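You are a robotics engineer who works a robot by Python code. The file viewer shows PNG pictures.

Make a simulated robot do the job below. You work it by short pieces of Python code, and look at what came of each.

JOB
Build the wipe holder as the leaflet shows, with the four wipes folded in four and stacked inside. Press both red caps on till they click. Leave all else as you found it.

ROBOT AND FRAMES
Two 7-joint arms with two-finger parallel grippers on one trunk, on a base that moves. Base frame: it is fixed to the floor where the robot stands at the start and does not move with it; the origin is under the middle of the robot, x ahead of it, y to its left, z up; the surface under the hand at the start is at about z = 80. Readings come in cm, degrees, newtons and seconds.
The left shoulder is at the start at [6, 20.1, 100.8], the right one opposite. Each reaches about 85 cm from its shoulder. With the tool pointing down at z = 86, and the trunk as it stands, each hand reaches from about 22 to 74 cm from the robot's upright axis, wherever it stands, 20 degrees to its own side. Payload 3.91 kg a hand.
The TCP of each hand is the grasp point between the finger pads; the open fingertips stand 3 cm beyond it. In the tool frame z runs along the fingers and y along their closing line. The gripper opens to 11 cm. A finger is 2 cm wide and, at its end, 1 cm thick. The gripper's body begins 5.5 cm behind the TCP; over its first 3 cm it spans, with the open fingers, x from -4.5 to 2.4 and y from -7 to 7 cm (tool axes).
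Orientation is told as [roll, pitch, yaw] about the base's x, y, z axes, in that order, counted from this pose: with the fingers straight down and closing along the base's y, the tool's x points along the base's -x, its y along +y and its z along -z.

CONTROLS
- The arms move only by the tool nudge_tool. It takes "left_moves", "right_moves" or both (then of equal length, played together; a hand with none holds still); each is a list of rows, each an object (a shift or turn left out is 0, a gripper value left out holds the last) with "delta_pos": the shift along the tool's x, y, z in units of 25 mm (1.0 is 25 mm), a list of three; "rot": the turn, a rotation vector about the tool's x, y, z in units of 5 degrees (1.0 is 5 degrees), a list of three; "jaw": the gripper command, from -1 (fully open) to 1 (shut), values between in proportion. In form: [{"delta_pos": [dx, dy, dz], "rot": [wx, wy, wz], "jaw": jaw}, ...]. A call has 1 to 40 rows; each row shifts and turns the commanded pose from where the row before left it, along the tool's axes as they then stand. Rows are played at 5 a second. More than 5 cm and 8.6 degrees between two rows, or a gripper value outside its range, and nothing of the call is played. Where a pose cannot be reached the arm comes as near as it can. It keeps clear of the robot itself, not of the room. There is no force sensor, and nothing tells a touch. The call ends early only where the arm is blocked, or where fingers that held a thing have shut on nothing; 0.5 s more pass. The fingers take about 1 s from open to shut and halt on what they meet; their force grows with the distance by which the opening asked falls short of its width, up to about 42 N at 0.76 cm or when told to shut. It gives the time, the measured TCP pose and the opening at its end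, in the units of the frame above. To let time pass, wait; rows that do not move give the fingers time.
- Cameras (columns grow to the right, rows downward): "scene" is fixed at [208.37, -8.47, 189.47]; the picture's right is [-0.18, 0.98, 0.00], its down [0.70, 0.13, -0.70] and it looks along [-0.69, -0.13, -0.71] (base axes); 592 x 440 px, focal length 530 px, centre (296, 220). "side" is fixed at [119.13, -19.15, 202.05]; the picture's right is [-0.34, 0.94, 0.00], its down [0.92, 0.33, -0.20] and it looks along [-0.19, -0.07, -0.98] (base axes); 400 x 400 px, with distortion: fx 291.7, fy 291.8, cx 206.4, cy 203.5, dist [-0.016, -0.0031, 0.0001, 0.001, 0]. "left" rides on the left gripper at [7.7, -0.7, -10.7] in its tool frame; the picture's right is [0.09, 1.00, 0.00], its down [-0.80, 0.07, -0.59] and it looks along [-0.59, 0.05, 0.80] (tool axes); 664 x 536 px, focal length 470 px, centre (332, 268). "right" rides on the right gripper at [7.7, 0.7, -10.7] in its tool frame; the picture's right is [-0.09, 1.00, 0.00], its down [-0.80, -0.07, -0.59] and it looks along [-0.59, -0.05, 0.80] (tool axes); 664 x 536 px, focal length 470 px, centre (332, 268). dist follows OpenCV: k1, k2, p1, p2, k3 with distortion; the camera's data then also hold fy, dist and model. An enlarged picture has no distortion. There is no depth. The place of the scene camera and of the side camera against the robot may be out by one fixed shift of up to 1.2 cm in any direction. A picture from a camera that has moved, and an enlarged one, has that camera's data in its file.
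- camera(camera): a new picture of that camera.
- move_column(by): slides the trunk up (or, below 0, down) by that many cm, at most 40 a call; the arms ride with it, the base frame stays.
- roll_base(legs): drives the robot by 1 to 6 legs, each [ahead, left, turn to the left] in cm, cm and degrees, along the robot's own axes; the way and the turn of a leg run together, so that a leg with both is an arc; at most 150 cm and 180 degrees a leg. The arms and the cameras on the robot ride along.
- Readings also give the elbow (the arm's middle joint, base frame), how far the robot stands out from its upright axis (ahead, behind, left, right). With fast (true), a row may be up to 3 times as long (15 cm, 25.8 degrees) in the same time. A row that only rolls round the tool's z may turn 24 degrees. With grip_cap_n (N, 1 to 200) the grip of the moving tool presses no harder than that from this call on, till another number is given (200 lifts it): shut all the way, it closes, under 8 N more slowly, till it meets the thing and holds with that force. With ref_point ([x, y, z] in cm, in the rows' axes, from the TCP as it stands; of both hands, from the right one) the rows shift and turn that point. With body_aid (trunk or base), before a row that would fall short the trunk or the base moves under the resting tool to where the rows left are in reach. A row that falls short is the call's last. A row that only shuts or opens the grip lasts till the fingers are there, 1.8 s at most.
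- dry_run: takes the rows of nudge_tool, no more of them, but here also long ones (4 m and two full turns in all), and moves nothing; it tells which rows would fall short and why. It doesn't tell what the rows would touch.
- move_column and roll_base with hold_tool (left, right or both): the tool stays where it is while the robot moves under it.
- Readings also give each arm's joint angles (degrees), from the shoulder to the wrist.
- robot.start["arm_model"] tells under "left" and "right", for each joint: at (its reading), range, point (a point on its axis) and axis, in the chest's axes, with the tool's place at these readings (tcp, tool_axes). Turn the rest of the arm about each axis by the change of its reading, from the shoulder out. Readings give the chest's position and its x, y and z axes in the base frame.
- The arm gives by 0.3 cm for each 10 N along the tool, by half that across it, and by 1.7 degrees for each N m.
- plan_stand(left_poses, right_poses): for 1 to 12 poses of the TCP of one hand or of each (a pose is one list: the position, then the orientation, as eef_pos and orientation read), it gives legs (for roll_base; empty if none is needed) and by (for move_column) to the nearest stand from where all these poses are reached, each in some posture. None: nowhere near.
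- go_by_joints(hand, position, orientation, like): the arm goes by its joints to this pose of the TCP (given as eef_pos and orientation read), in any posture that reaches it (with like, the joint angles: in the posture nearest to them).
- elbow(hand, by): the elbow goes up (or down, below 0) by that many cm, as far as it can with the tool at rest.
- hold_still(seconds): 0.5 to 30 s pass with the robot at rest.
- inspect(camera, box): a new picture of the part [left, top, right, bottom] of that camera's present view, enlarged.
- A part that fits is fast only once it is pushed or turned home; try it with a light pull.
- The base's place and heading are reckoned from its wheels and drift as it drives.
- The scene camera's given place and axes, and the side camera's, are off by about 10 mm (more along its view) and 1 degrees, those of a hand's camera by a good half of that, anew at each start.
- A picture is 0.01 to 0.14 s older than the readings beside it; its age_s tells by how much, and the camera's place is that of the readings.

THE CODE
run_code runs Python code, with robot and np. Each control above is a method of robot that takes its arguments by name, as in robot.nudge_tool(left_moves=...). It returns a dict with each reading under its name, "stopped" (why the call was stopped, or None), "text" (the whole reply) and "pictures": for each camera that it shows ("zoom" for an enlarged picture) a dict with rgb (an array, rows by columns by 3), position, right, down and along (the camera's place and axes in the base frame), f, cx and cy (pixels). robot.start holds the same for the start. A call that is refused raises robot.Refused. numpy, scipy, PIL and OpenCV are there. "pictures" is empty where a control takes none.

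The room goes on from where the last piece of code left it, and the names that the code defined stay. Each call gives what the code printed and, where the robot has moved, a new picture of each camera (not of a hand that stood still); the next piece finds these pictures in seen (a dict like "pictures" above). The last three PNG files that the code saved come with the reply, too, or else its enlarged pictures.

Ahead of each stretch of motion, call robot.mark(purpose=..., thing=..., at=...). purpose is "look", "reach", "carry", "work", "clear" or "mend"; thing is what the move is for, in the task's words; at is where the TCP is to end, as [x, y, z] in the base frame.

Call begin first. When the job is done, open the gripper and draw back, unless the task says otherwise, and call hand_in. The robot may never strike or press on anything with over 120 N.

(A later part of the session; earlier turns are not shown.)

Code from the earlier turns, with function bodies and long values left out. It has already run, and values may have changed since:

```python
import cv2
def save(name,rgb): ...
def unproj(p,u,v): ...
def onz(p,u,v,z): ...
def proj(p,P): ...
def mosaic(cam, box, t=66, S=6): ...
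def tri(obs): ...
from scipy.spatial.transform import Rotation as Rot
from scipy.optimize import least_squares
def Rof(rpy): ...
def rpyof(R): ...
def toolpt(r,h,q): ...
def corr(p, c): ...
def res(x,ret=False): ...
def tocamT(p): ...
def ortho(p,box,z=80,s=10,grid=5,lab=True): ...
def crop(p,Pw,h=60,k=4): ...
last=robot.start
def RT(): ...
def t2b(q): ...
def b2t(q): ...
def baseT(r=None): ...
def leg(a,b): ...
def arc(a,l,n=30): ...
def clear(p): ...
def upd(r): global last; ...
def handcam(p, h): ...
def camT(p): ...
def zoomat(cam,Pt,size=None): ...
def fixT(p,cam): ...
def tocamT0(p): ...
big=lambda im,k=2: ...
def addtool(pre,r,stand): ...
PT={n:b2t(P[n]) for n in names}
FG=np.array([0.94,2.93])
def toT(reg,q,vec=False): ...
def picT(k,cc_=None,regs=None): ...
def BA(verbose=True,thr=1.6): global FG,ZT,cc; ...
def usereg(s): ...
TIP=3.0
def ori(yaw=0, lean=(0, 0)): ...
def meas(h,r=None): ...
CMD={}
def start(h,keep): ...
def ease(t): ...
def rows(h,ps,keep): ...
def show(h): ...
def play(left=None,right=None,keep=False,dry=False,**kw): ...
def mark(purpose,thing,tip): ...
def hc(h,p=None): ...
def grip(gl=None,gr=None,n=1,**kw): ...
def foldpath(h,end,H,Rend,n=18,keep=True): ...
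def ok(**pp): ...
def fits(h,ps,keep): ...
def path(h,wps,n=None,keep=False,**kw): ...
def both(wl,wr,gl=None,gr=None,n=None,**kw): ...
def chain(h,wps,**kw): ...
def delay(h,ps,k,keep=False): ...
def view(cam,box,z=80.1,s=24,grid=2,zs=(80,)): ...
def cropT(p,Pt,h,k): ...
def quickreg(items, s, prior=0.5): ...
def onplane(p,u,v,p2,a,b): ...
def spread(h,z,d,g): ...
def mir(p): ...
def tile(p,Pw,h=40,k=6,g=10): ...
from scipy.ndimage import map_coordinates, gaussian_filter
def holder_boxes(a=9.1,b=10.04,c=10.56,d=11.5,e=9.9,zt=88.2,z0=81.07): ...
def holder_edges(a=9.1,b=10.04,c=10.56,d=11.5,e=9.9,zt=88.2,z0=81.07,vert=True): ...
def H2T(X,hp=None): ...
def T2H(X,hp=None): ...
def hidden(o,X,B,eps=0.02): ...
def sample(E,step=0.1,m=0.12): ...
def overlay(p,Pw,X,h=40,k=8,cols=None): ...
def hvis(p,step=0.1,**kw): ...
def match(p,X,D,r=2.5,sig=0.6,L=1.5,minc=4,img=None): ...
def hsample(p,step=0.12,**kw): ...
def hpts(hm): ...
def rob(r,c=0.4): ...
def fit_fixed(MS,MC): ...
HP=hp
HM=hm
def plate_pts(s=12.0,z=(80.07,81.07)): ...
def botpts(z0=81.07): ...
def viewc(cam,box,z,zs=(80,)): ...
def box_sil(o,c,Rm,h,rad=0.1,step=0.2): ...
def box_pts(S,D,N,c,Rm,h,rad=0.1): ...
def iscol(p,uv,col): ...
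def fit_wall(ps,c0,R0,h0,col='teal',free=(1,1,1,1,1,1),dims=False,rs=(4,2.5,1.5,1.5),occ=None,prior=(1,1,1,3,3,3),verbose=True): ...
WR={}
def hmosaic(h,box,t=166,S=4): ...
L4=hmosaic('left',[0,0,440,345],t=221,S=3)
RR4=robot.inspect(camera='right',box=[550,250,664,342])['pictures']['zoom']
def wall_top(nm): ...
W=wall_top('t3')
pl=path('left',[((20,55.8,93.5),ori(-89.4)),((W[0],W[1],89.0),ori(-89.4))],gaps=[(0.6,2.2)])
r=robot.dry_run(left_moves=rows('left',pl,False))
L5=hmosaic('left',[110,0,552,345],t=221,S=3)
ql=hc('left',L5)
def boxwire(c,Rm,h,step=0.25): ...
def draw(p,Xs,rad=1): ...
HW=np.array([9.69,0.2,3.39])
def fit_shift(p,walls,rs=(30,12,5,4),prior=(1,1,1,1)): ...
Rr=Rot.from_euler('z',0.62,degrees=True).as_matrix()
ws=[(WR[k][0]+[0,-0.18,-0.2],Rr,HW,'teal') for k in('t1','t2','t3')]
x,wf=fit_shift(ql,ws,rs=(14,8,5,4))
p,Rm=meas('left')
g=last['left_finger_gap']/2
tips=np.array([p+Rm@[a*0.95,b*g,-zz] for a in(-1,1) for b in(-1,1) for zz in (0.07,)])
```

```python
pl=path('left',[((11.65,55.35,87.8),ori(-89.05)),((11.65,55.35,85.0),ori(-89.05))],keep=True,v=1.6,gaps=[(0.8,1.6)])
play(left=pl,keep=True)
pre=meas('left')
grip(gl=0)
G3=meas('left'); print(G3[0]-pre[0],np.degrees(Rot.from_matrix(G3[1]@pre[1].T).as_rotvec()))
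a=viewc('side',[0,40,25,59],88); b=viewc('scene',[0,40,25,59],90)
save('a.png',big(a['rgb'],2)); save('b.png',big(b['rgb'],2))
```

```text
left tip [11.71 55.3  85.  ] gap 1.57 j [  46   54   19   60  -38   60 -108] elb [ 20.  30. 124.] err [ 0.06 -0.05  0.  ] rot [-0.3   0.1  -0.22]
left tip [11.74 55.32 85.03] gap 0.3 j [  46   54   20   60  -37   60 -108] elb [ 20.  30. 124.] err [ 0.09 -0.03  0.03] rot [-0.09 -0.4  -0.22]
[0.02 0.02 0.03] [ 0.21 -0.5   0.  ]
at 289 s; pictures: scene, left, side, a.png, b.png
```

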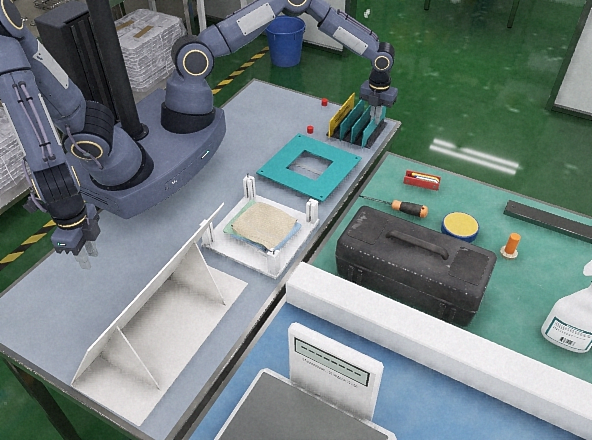

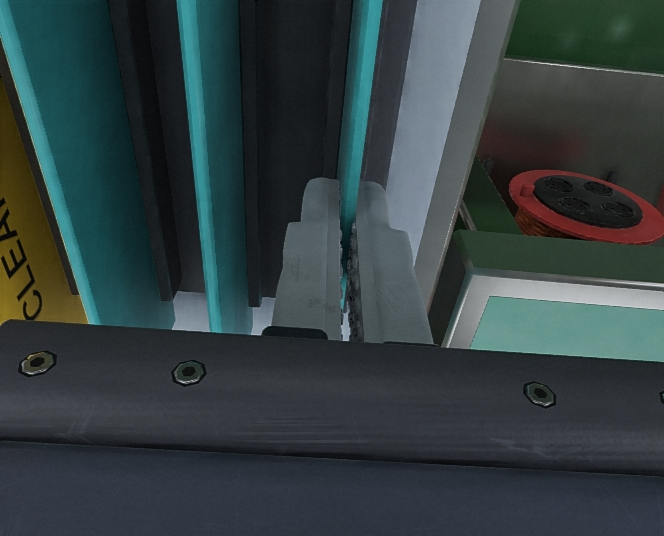

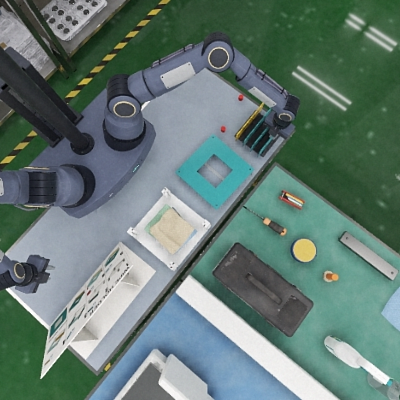

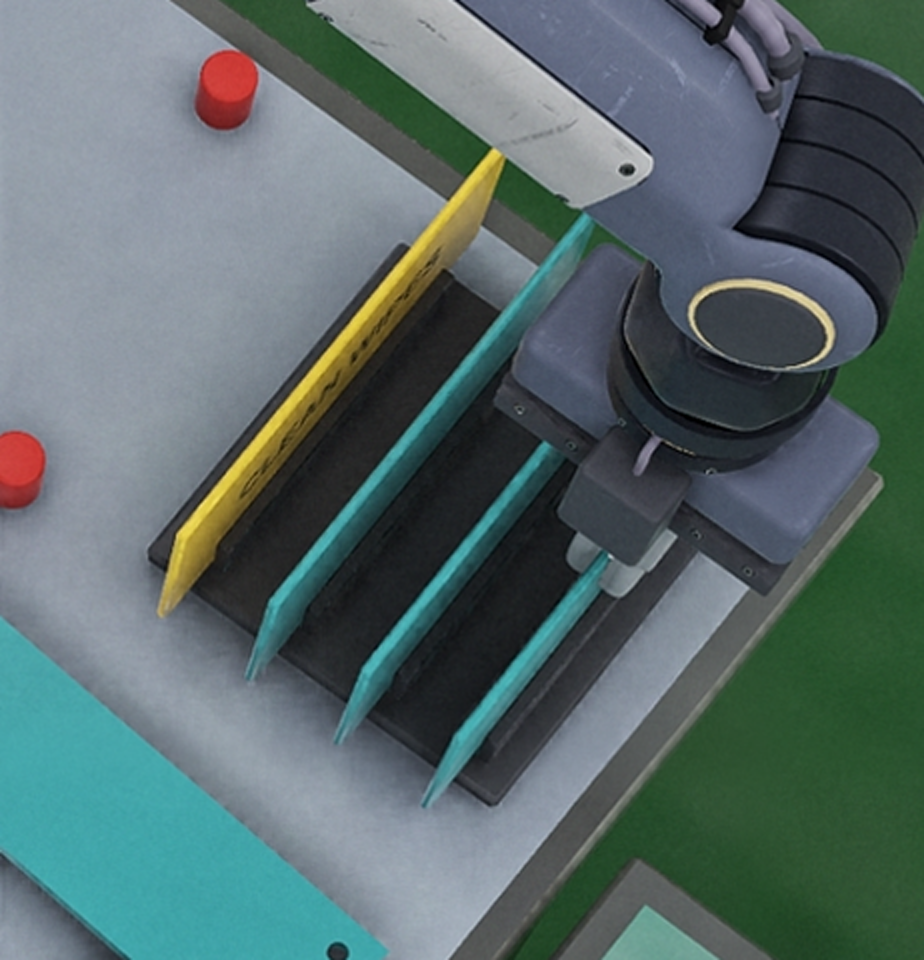

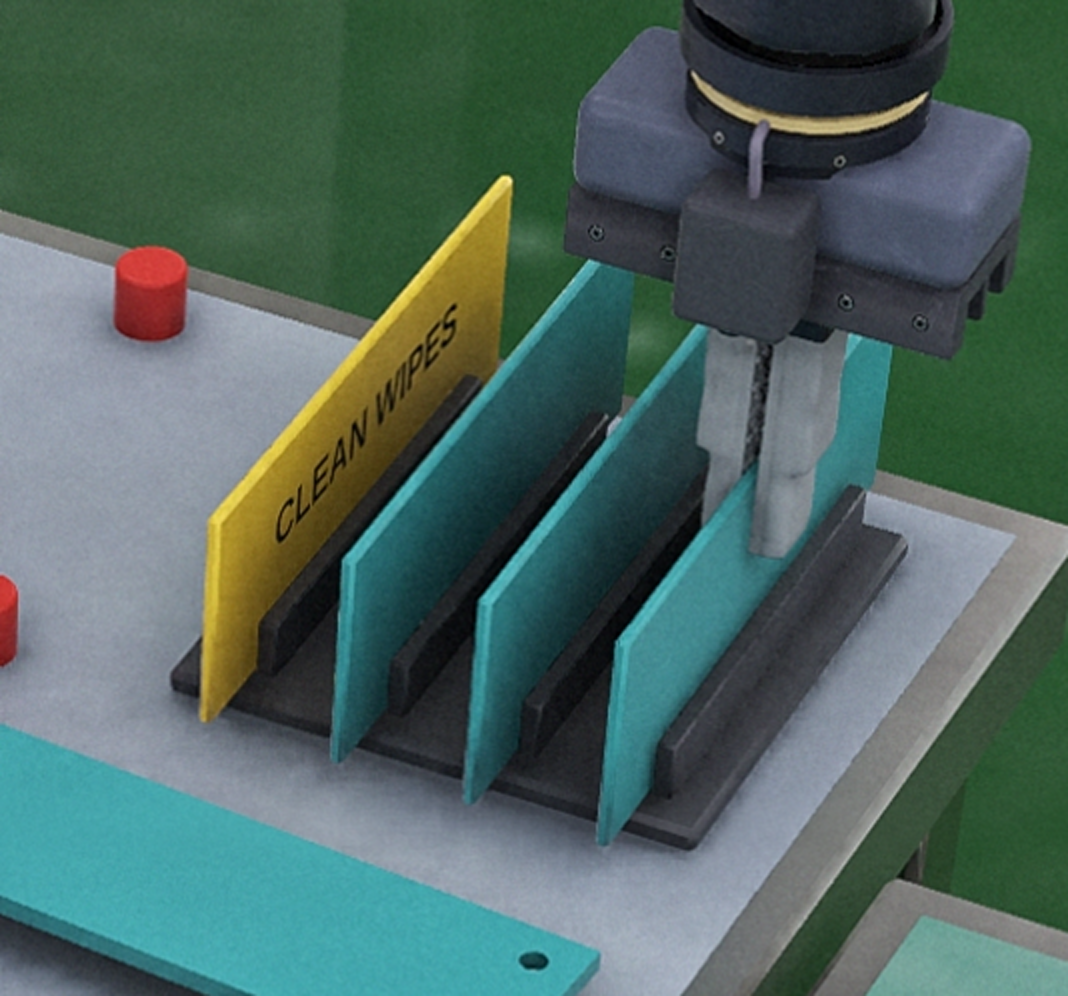

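```python
SB=H2T([0,10.305,0]); print(SB)
mark('carry','teal back wall',(SB[0],SB[1],85.5))
Rg=CMD['left'][1]; Rb=ori(-90.09)
pl=path('left',[((11.65,55.35,88.2),Rg),((15,55.45,92.5),Rg),((38,56.2,95.6),ori(-89.6)),((64,56.9,95.3),Rb),((SB[0],SB[1],94.2),Rb),((SB[0],SB[1],93.1),Rb)],keep=True)
print(len(pl))
if ok(left=pl,keep=True): play(left=pl,keep=True)
def hv():
    return viewc('side',[55,33,83,60],96,zs=(81,)),viewc('scene',[55,33,83,60],96,zs=(81,))
A,B=hv()
c0=np.array([SB[0],SB[1],93.1-4.35+3.39]); 
c,Rm,h,dbg=fit_wall([A,B],c0,Rot.from_euler('z',HP[2],degrees=True).as_matrix(),HW,rs=(7,4,2.5,1.5,1.5))
save('a.png',draw(dict(A,rgb=big(A['rgb'],2),f=A['f']*2,cx=A['cx']*2+.5,cy=A['cy']*2+.5),dbg[0])); save('b.png',draw(B,dbg[1]))
```

```text
[69.21 56.95  0.  ]
29
left tip [69.25 56.88 93.18] gap 0.29 j [-15  61  20  74 -40  63 -40] elb [ 48.  39. 131.] err [ 0.04 -0.07  0.08] rot [-0.2   0.   -0.08]
x [0.018, -0.025, 0.324, -0.318, 0.491, -0.28, 0.0, -0.0, -0.0] sd [0.008, 0.004, 0.009, 0.028, 0.048, 0.017] n [54, 176] med 0.09
at 296 s; pictures: scene, left, side, a.png, b.png
```

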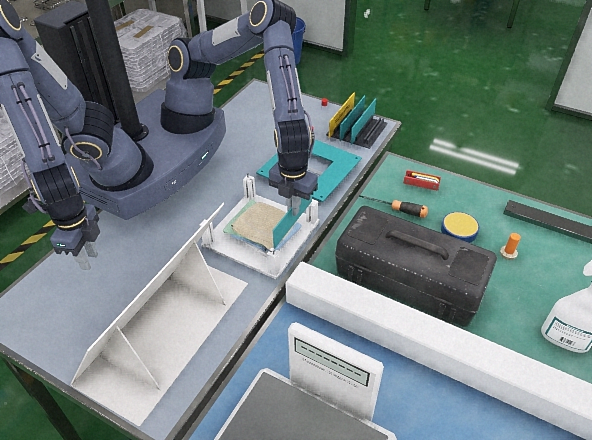

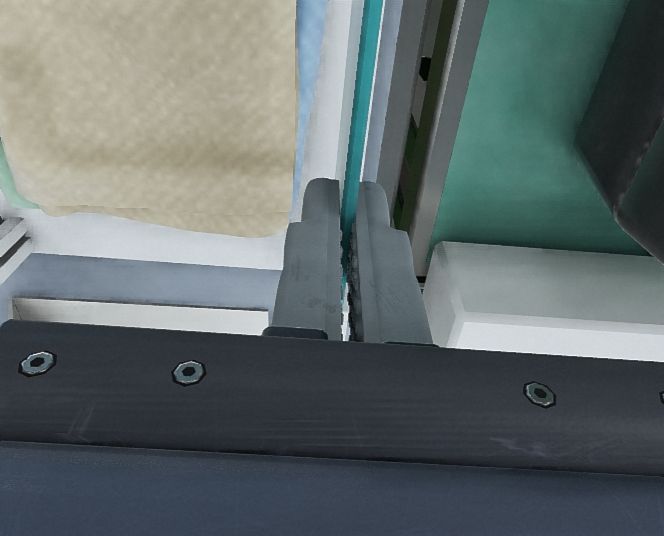

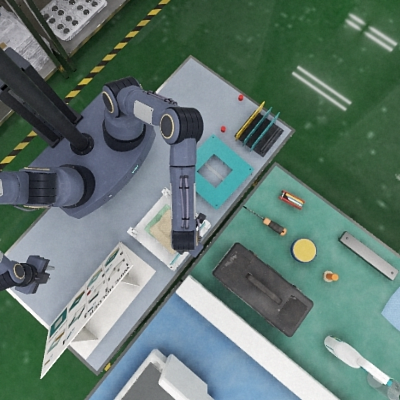

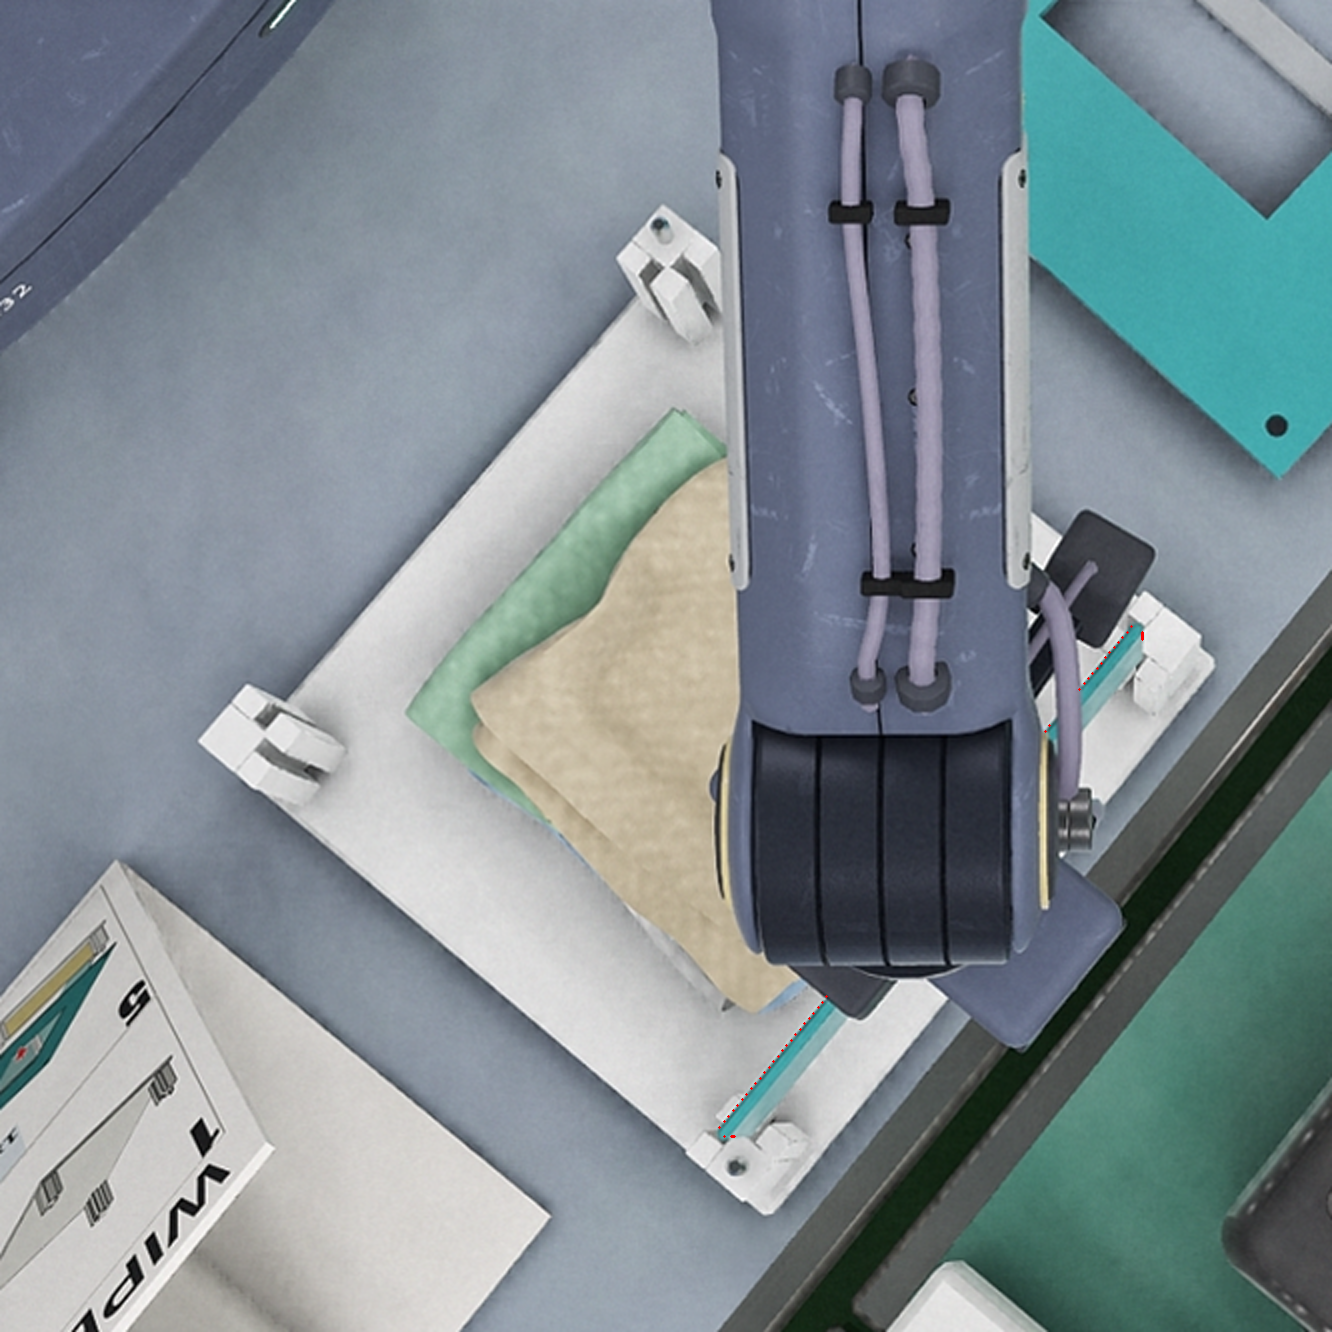

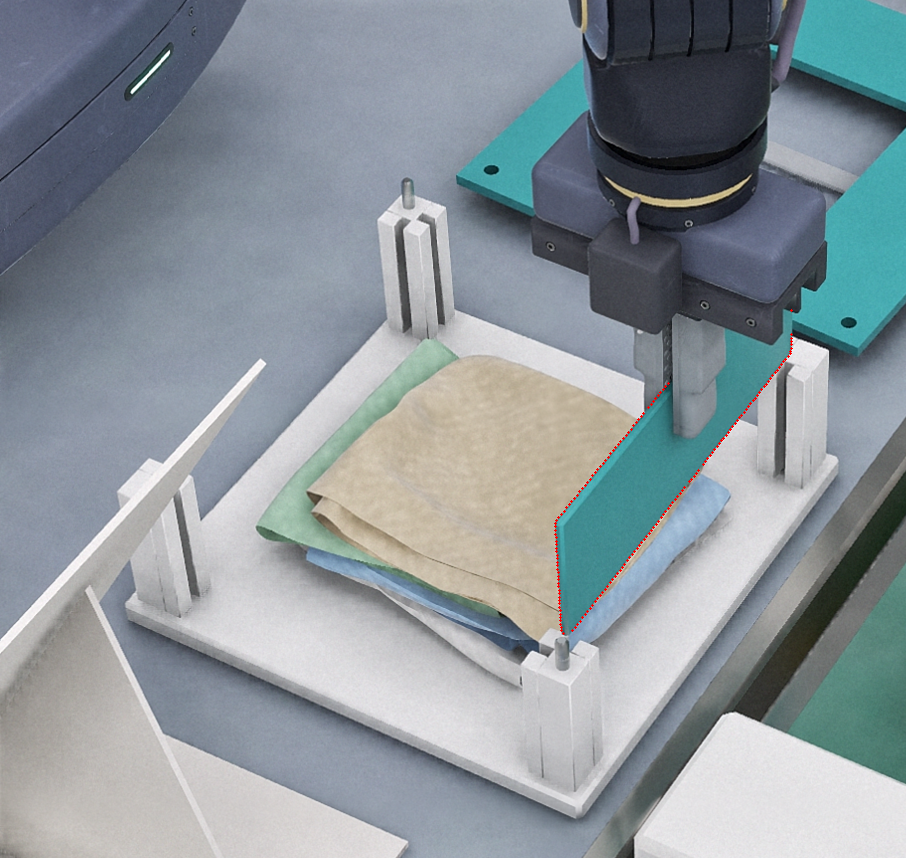

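```python
def iscol(p,uv,col):
    im=p['_f']; v=np.stack([map_coordinates(im[...,k],[uv[:,1],uv[:,0]],order=1,mode='nearest') for k in range(3)],1)
    r,g,b=v.T; s=v.sum(1)+1
    return (((g+b)/2-r)/s>0.07)&(np.abs(g-b)/s<0.05) if col=='teal' else (((r+g)/2-b)/s>0.13)
def slotpose(name,zb):
    x,y,a={'back':(0,10.305,0),'front':(0,-10.305,0),'left':(-10.305,0,90),'right':(10.305,0,90)}[name]
    return H2T([x,y,zb+HW[2]]),Rot.from_euler('z',HP[2]+a,degrees=True).as_matrix()
def wallcheck(name,zb,col='teal',rs=(7,4,2.5,1.5,1.5),AB=None,**kw):
    global A,B
    A,B=AB or hv(); c0,R0=slotpose(name,zb)
    occ=lambda p,X:hidden(T2H(p['position']),T2H(X),holder_boxes(**HM))
    c,Rm,h,dbg=fit_wall([A,B],c0,R0,HW,col,rs=rs,occ=occ,**kw)
    for s in(-1,1):
        q=(c+Rm@[s*h[0],0,-h[2]]-c0)@R0; print('end',s,'along %.3f lateral %.3f z %.2f'%(q[0]-s*h[0],q[1],q[2]+c0[2]))
    A2=dict(A,rgb=big(A['rgb'],3),f=A['f']*3,cx=A['cx']*3+1,cy=A['cy']*3+1); B2=dict(B,rgb=big(B['rgb'],2),f=B['f']*2,cx=B['cx']*2+.5,cy=B['cy']*2+.5)
    ia,ib=dict(A2,rgb=draw(A2,dbg[0])),dict(B2,rgb=draw(B2,dbg[1]))
    ends=[c0+R0@[s*9.2,0,0]*1 for s in(-1,1)]; ends=[np.r_[e[:2],89] for e in ends]
    save('a.png',np.vstack([np.hstack([crop(ia,e,120,2) for e in ends]),np.hstack([crop(ib,e,120,2) for e in ends])]))
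    return c,Rm
def fixpose(c,Rm,name,zb,gain=1.0):
    """commanded tip pose that takes the measured part pose (c,Rm) to the slot pose"""
    c0,R0=slotpose(name,zb); dR=Rot.from_rotvec(gain*Rot.from_matrix(R0@Rm.T).as_rotvec()).as_matrix(); p,Rt=CMD['left']
    return c0+dR@(p-c),dR@Rt
c,Rm=wallcheck('back',89.07,AB=(A,B))
tp,tR=fixpose(c,Rm,'back',88.45); print(tp)
play(left=path('left',[(tp,tR)],keep=True,n=3),keep=True)
c,Rm=wallcheck('back',88.45)
```

```text
x [0.036, -0.016, 0.024, -0.284, 0.497, -0.27, 0.0, 0.0, -0.0] sd [0.006, 0.003, 0.008, 0.026, 0.046, 0.016] n [87, 177] med 0.12
end -1 along 0.007 lateral 0.013 z 89.18
end 1 along 0.006 lateral -0.079 z 89.01
[69.17 56.96 92.46]
left tip [69.26 56.89 92.5 ] gap 0.29 j [-15  61  20  75 -40  62 -39] elb [ 47.  39. 131.] err [ 0.09 -0.07  0.04] rot [ 0.02 -0.   -0.05]
x [0.053, 0.013, -0.035, 0.216, 0.025, 0.108, 0.0, 0.0, -0.0] sd [0.006, 0.003, 0.007, 0.029, 0.048, 0.016] n [95, 150] med 0.13
end -1 along 0.052 lateral 0.007 z 88.42
end 1 along 0.052 lateral 0.044 z 88.41
at 297 s; pictures: scene, left, side, a.png
```

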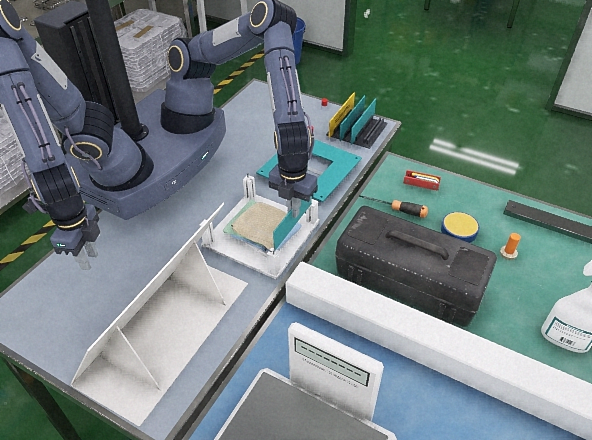

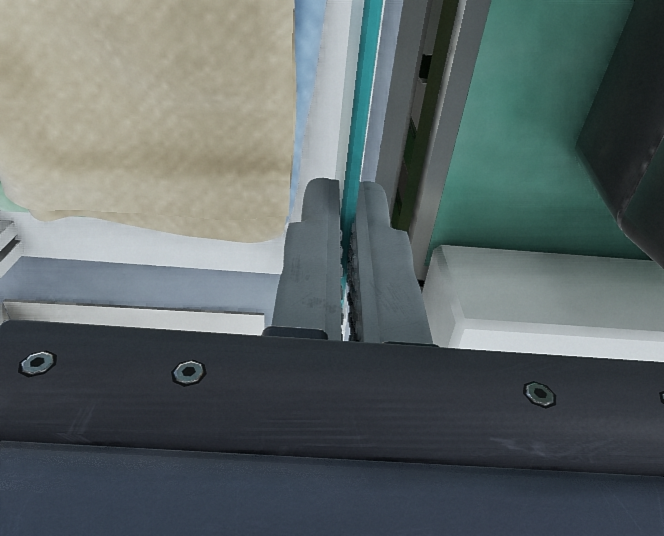

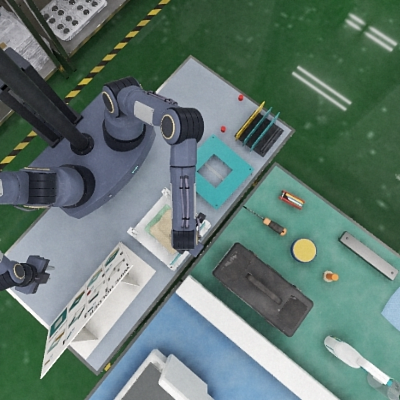

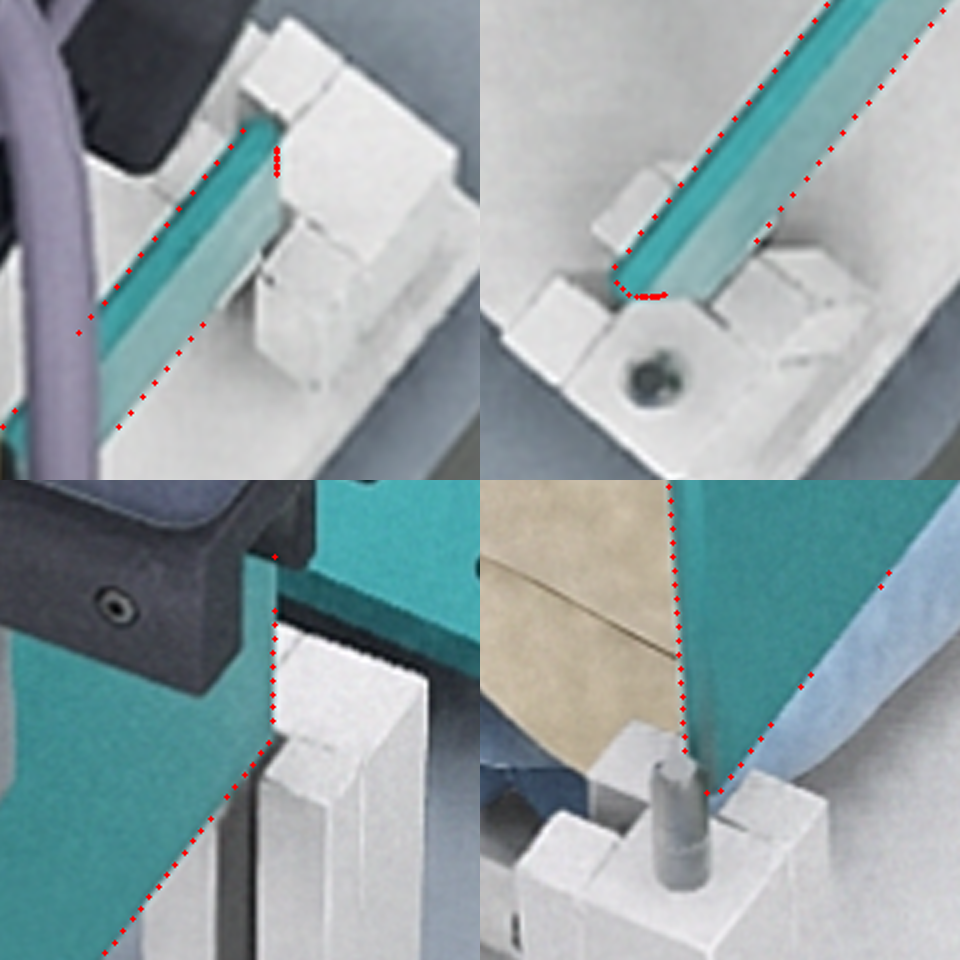

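```python
tp,tR=fixpose(c,Rm,'back',88.41,gain=0.6); print(tp)
mark('work','teal back wall',(tp[0],tp[1],85.1))
play(left=path('left',[(tp-[0,0,0.05],tR),(tp-[0,0,0.7],tR)],keep=True,n=5),keep=True)
c,Rm=wallcheck('back',87.75)
```

```text
[69.12 56.95 92.45]
left tip [69.09 56.91 91.82] gap 0.29 j [-15  62  19  75 -41  61 -39] elb [ 47.  39. 130.] err [-0.03 -0.04  0.07] rot [0.15 0.01 0.02]
x [-0.127, 0.031, -0.009, 0.214, 0.102, -0.013, 0.0, 0.0, -0.0] sd [0.006, 0.003, 0.007, 0.027, 0.051, 0.016] n [96, 148] med 0.1
end -1 along -0.133 lateral 0.046 z 87.76
end 1 along -0.134 lateral 0.042 z 87.72
at 298 s; pictures: scene, left, side, a.png
```

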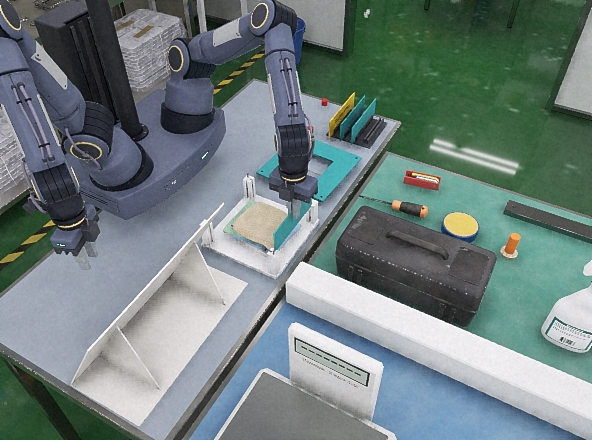

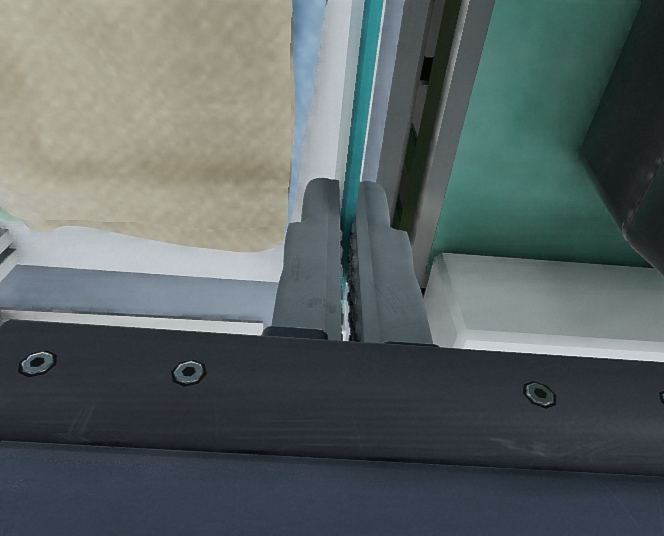

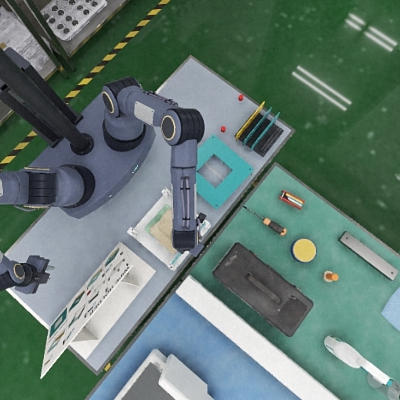

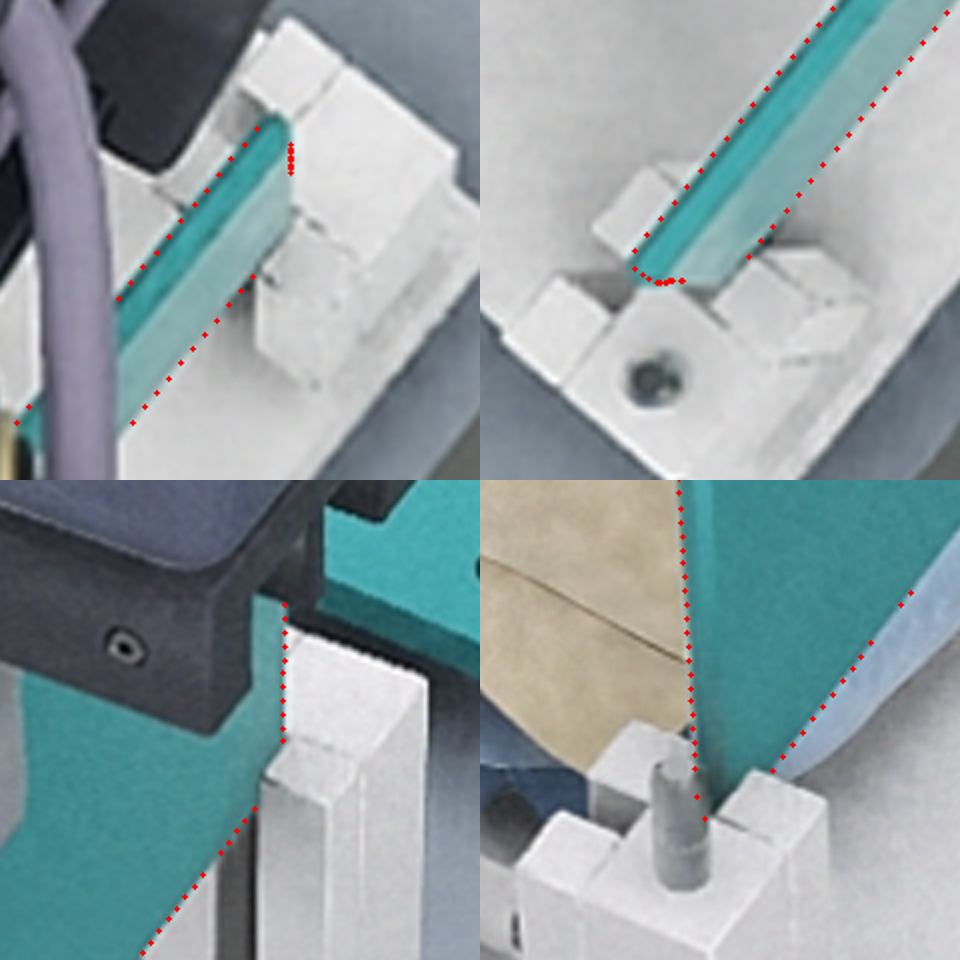

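```python
p,Rt=CMD['left']; q=p+[0.07,-0.03,0]
play(left=path('left',[(q-[0,0,1.0],Rt),(q-[0,0,6.68],Rt)],keep=True,n=11),keep=True)
c,Rm=wallcheck('back',81.15); save('b.png',B['rgb'])
```

```text
left tip [69.23 56.88 85.43] gap 0.29 j [-13  69  18  74 -44  55 -37] elb [ 48.  41. 127.] err [ 0.04 -0.04  0.36] rot [0.05 0.11 0.02]
x [0.013, 0.039, 0.238, 0.14, 0.449, -0.121, 0.0, -0.0, 0.0] sd [0.008, 0.006, 0.016, 0.042, 0.12, 0.047] n [52, 117] med 0.1
end -1 along -0.014 lateral 0.068 z 81.46
end 1 along -0.014 lateral 0.027 z 81.31
at 301 s; pictures: scene, left, side, a.png, b.png
```

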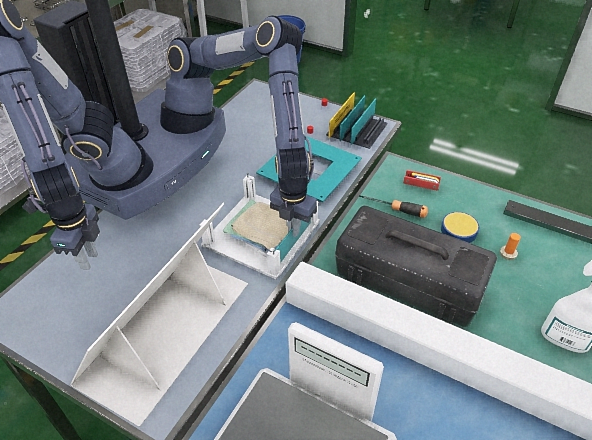

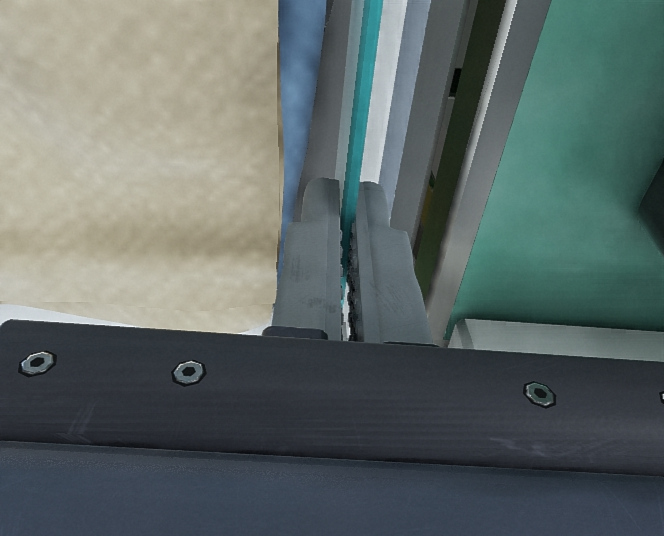

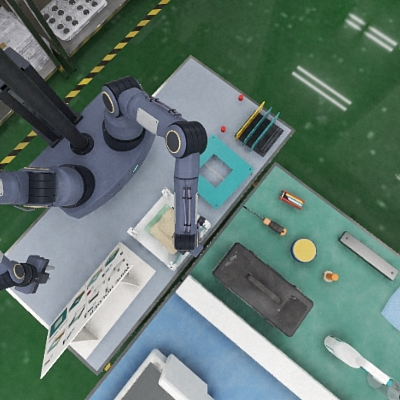

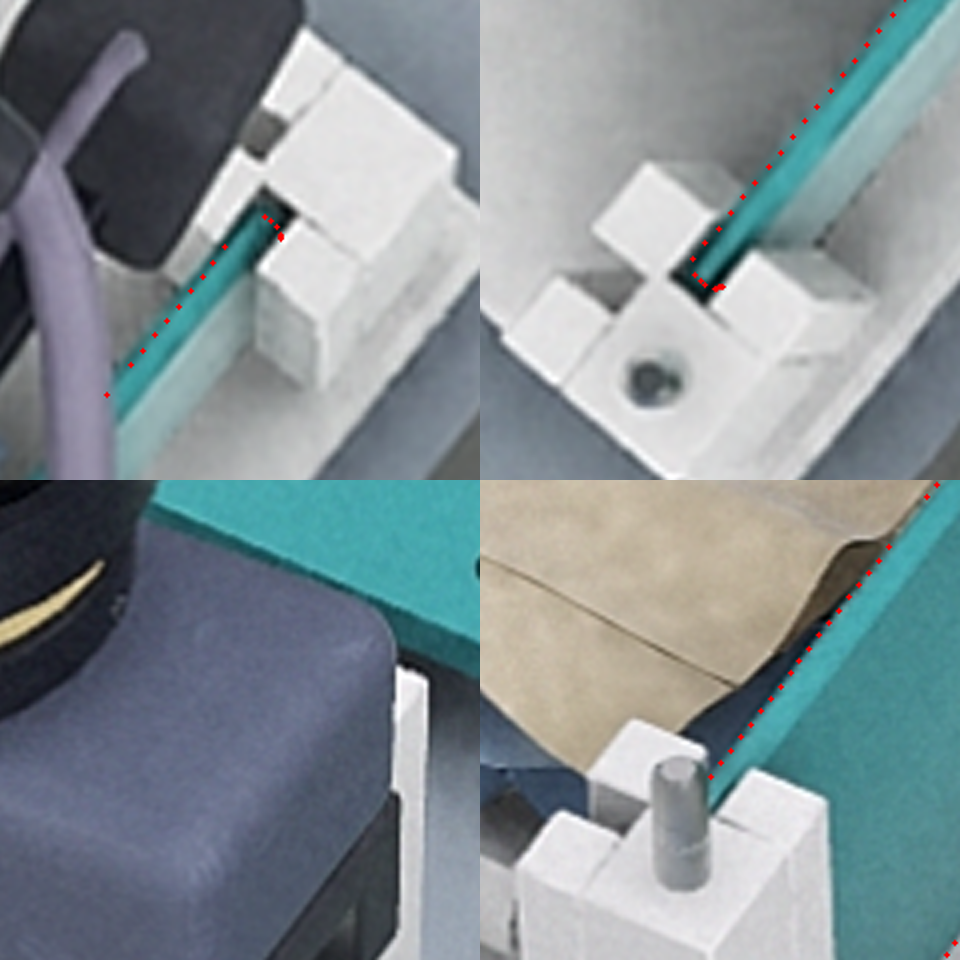

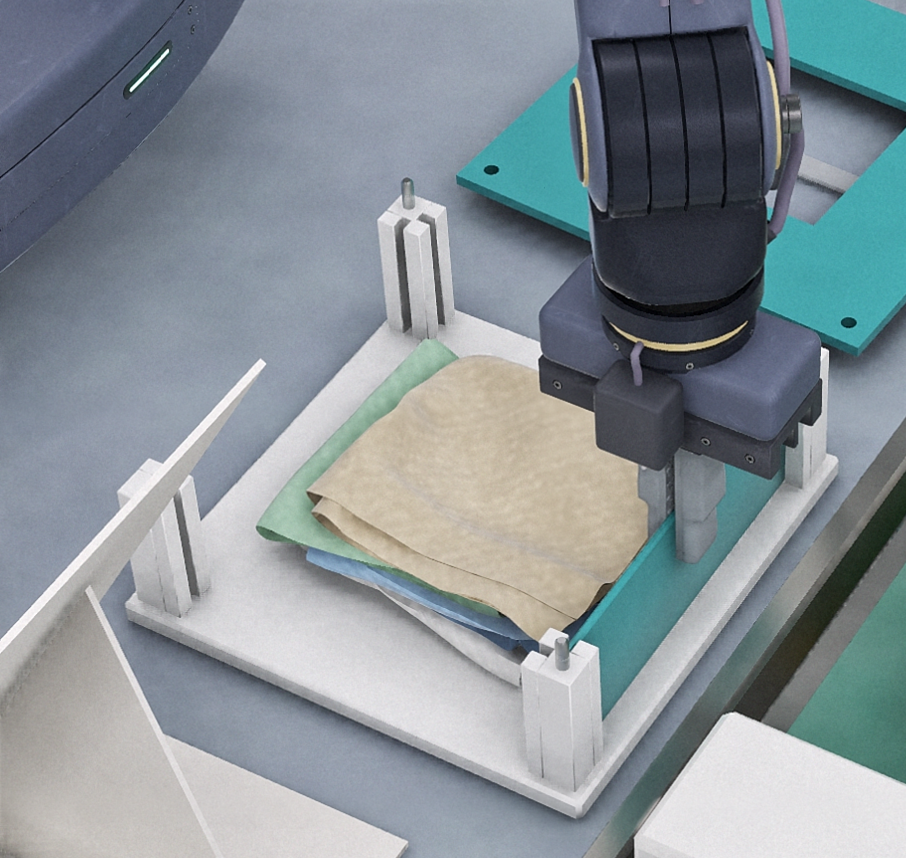

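```python
p,Rt=CMD['left']
mark('clear','teal back wall',p+[0,0,6])
play(left=[(p+[0,0,0.15],Rt,0.9),(p+[0,0,0.3],Rt,1.6),(p+[0,0,0.3],Rt,1.6)],keep=True)
g2=np.array([11.76,51.42,85.0]); Rg=ori(-89.0)
mark('reach','teal side wall',g2)
pl=path('left',[(p+[0,0,3.6],Rt),(p+[-3,-0.3,6.6],Rt),((40,54,93.5),ori(-89.5)),((15,51.6,91.5),Rg),(g2+[0,0,3.6],Rg),(g2,Rg)],keep=True,gaps=[(0.2,1.6),(0.5,2.0),(0.9,2.0),(1,1.7)])
print(len(pl))
if ok(left=pl,keep=True): play(left=pl,keep=True)
L6=hmosaic('left',[110,0,552,345],t=221,S=3); ql=hc('left',L6)
x,wf2=fit_shift(ql,[(wf[0][0],wf[0][1],HW,'teal'),(wf[1][0],wf[1][1],HW,'teal')],rs=(14,8,5,4)); print([w[0] for w in wf2])
save('a.png',draw(ql,[np.vstack([boxwire(*w) for w in wf2])],2))
A,B=hv(); save('b.png',B['rgb']); save('c.png',ortho(A,[54,31,84,62],88.2,28,2))
```

```text
left tip [69.22 56.88 85.36] gap 1.58 j [-13  69  18  74 -44  55 -37] elb [ 49.  41. 127.] err [ 0.03 -0.04 -0.01] rot [-0.05  0.21  0.01]
31
left tip [11.77 51.41 84.93] gap 1.58 j [  49   49   17   71  -36   53 -108] elb [ 20.  27. 127.] err [ 0.01 -0.01 -0.07] rot [0.1  0.   0.03]
[-0.03 -0.03 -0.   -0.01] [45, 55] 0.12
[-0.08 -0.04 -0.   -0.01] [44, 58] 0.13
[-0.08 -0.04 -0.   -0.01] [47, 56] 0.1
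[-0.09 -0.04 -0.   -0.02] [47, 56] 0.1
[array([11.86, 47.39, 84.1 ]), array([11.73, 51.35, 84.06])]
at 309 s; pictures: scene, left, side, a.png, b.png, c.png
```

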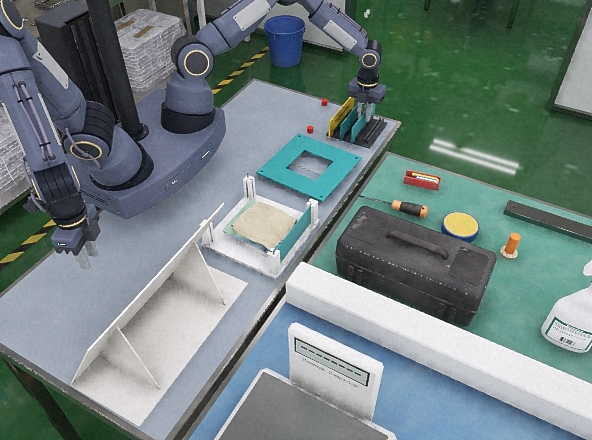

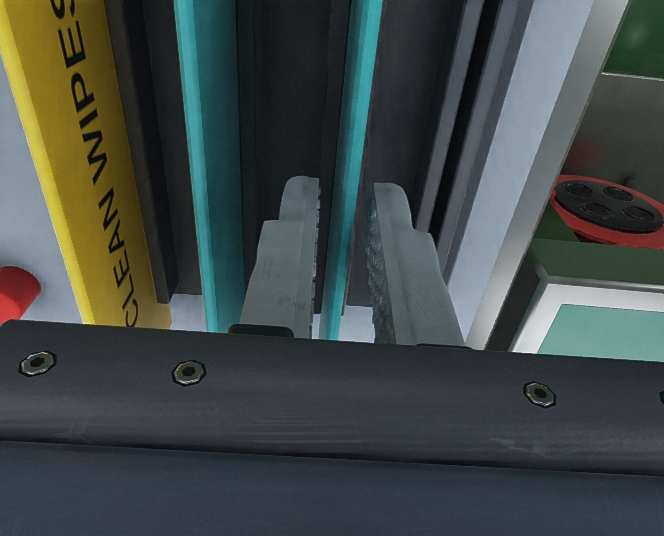

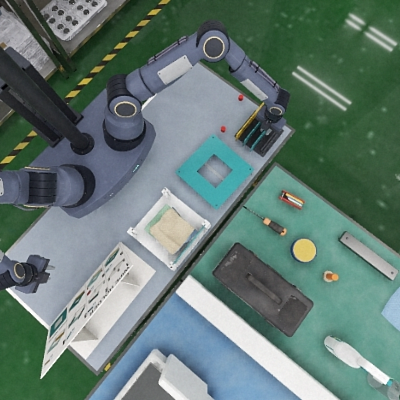

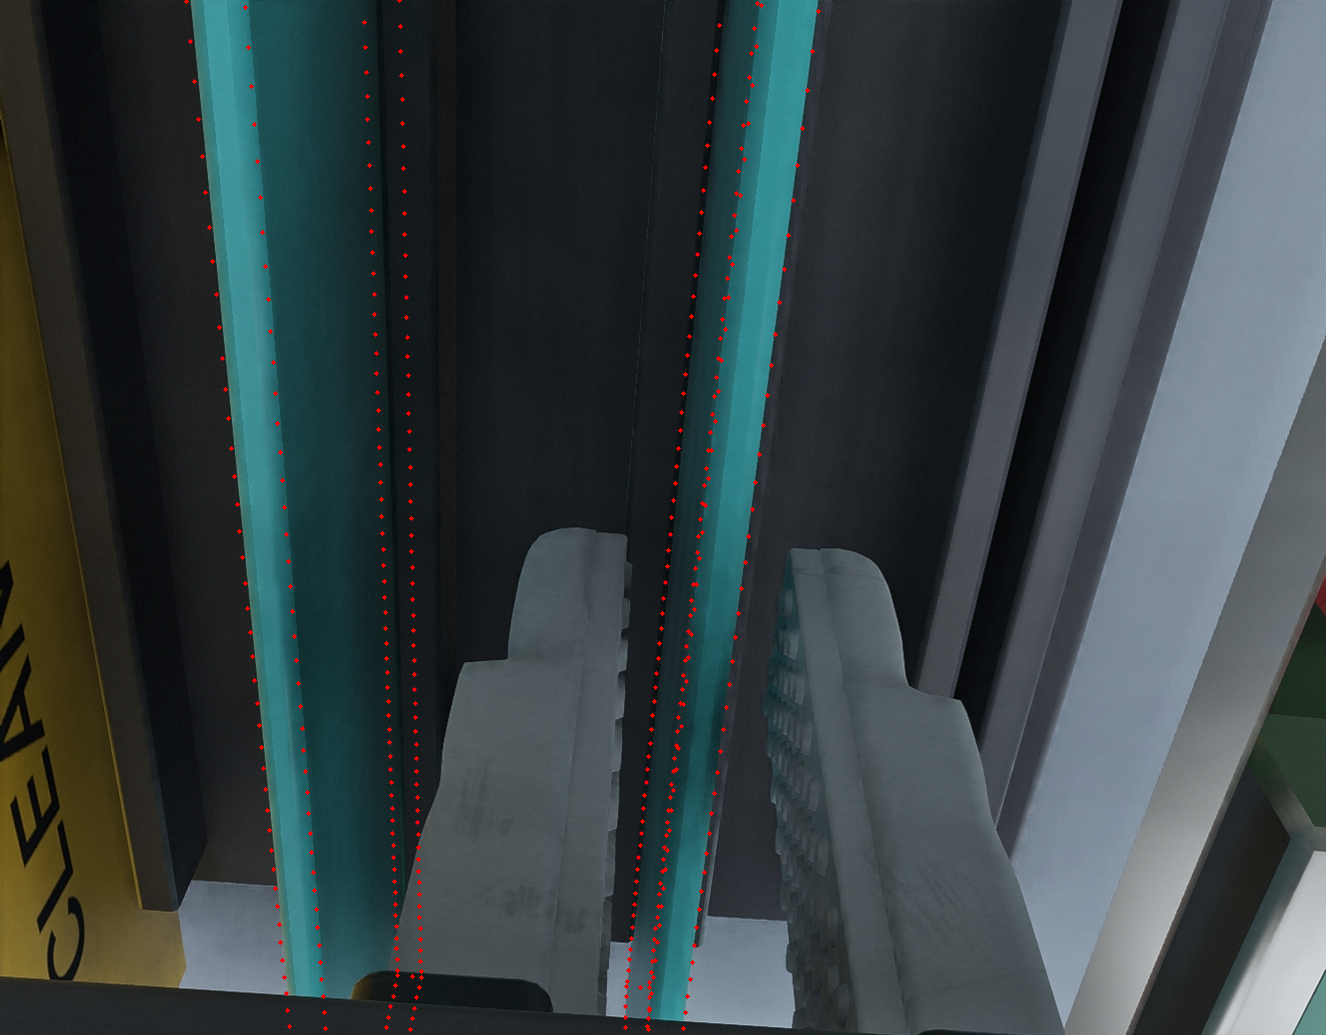

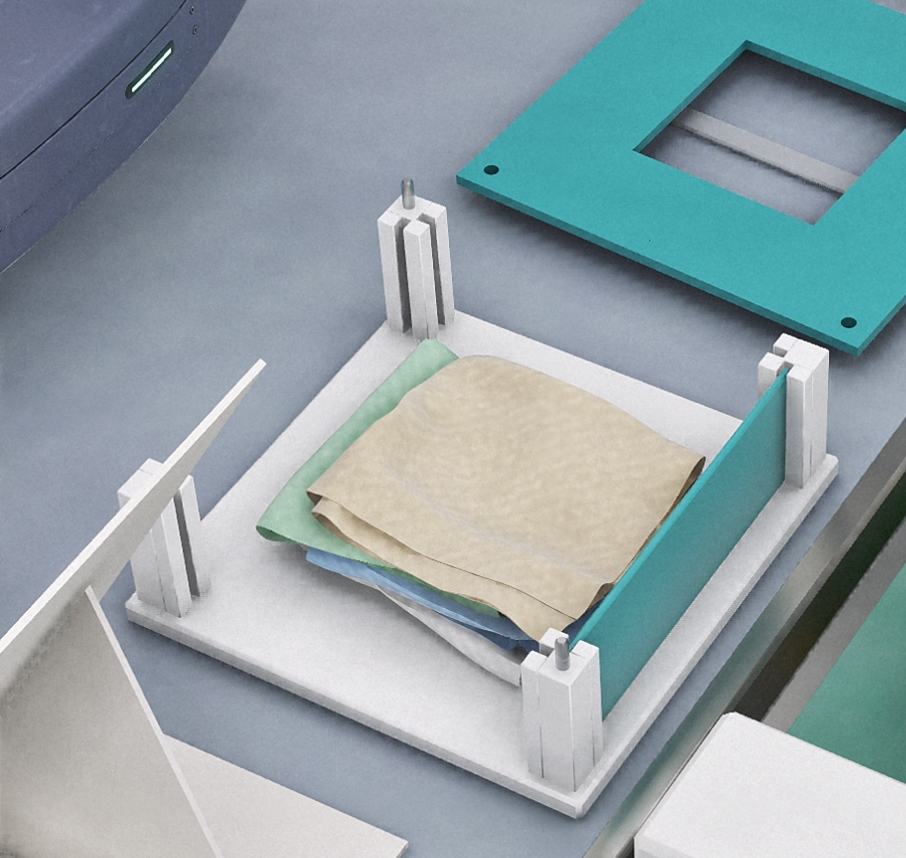

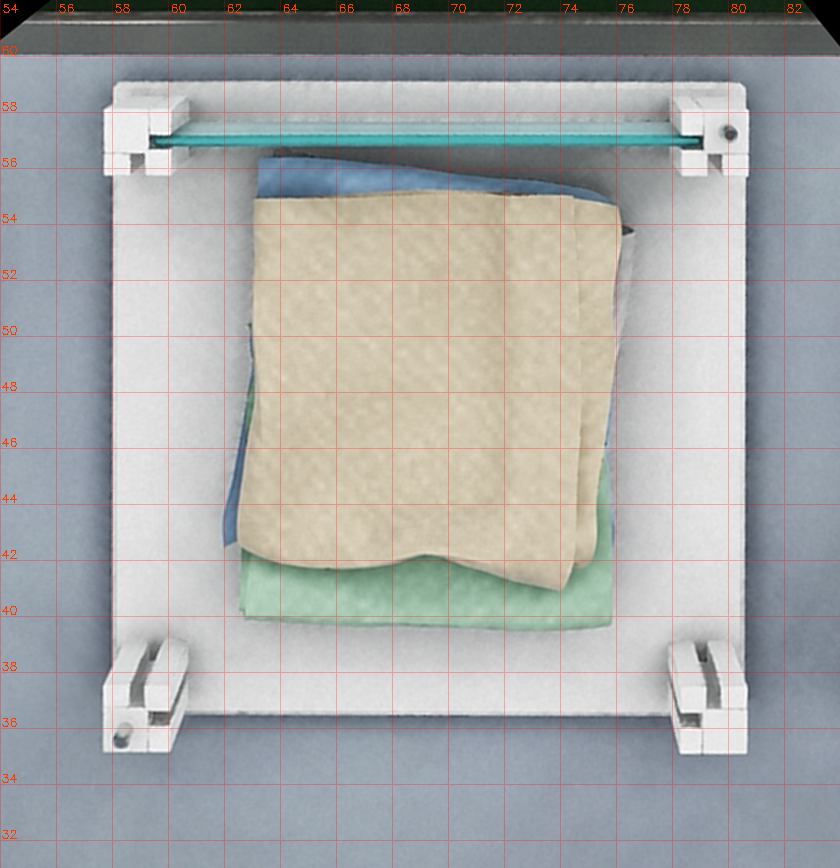

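```python
grip(gl=0)
SL=H2T([-10.305,0,0]); mark('carry','teal side wall',(SL[0],SL[1],85.3))
p,Rg=CMD['left']; Rs=ori(0.1)
pl=path('left',[(p+[0,0,3.2],Rg),(p+[1.5,0,7.6],Rg),((22,50.3,95.2),ori(-72)),((50,47.3,95.6),ori(-12)),((SL[0],SL[1],94.6),Rs),((SL[0],SL[1],92.65),Rs)],keep=True,w=7)
print(len(pl))
if ok(left=pl,keep=True): play(left=pl,keep=True)
c,Rm=wallcheck('left',88.7); save('b.png',B['rgb']); save('c.png',A['rgb'])
```

```text
left tip [11.78 51.4  84.95] gap 0.34 j [  49   49   17   71  -36   54 -108] elb [ 20.  27. 127.] err [ 0.02 -0.02 -0.05] rot [0.1  0.   0.03]
31
left tip [58.94 46.62 92.66] gap 0.32 j [-17  41   4 108 -32  43  47] elb [ 43.  32. 139.] err [ 0.04 -0.04  0.01] rot [ 0.   -0.1   0.03]
x [0.054, -0.05, -0.063, 0.613, 0.266, 0.474, 0.0, -0.0, -0.0] sd [0.007, 0.007, 0.008, 0.045, 0.037, 0.027] n [67, 162] med 0.12
end -1 along 0.039 lateral -0.095 z 88.68
end 1 along 0.038 lateral 0.066 z 88.59
at 317 s; pictures: scene, left, side, a.png, b.png, c.png
```

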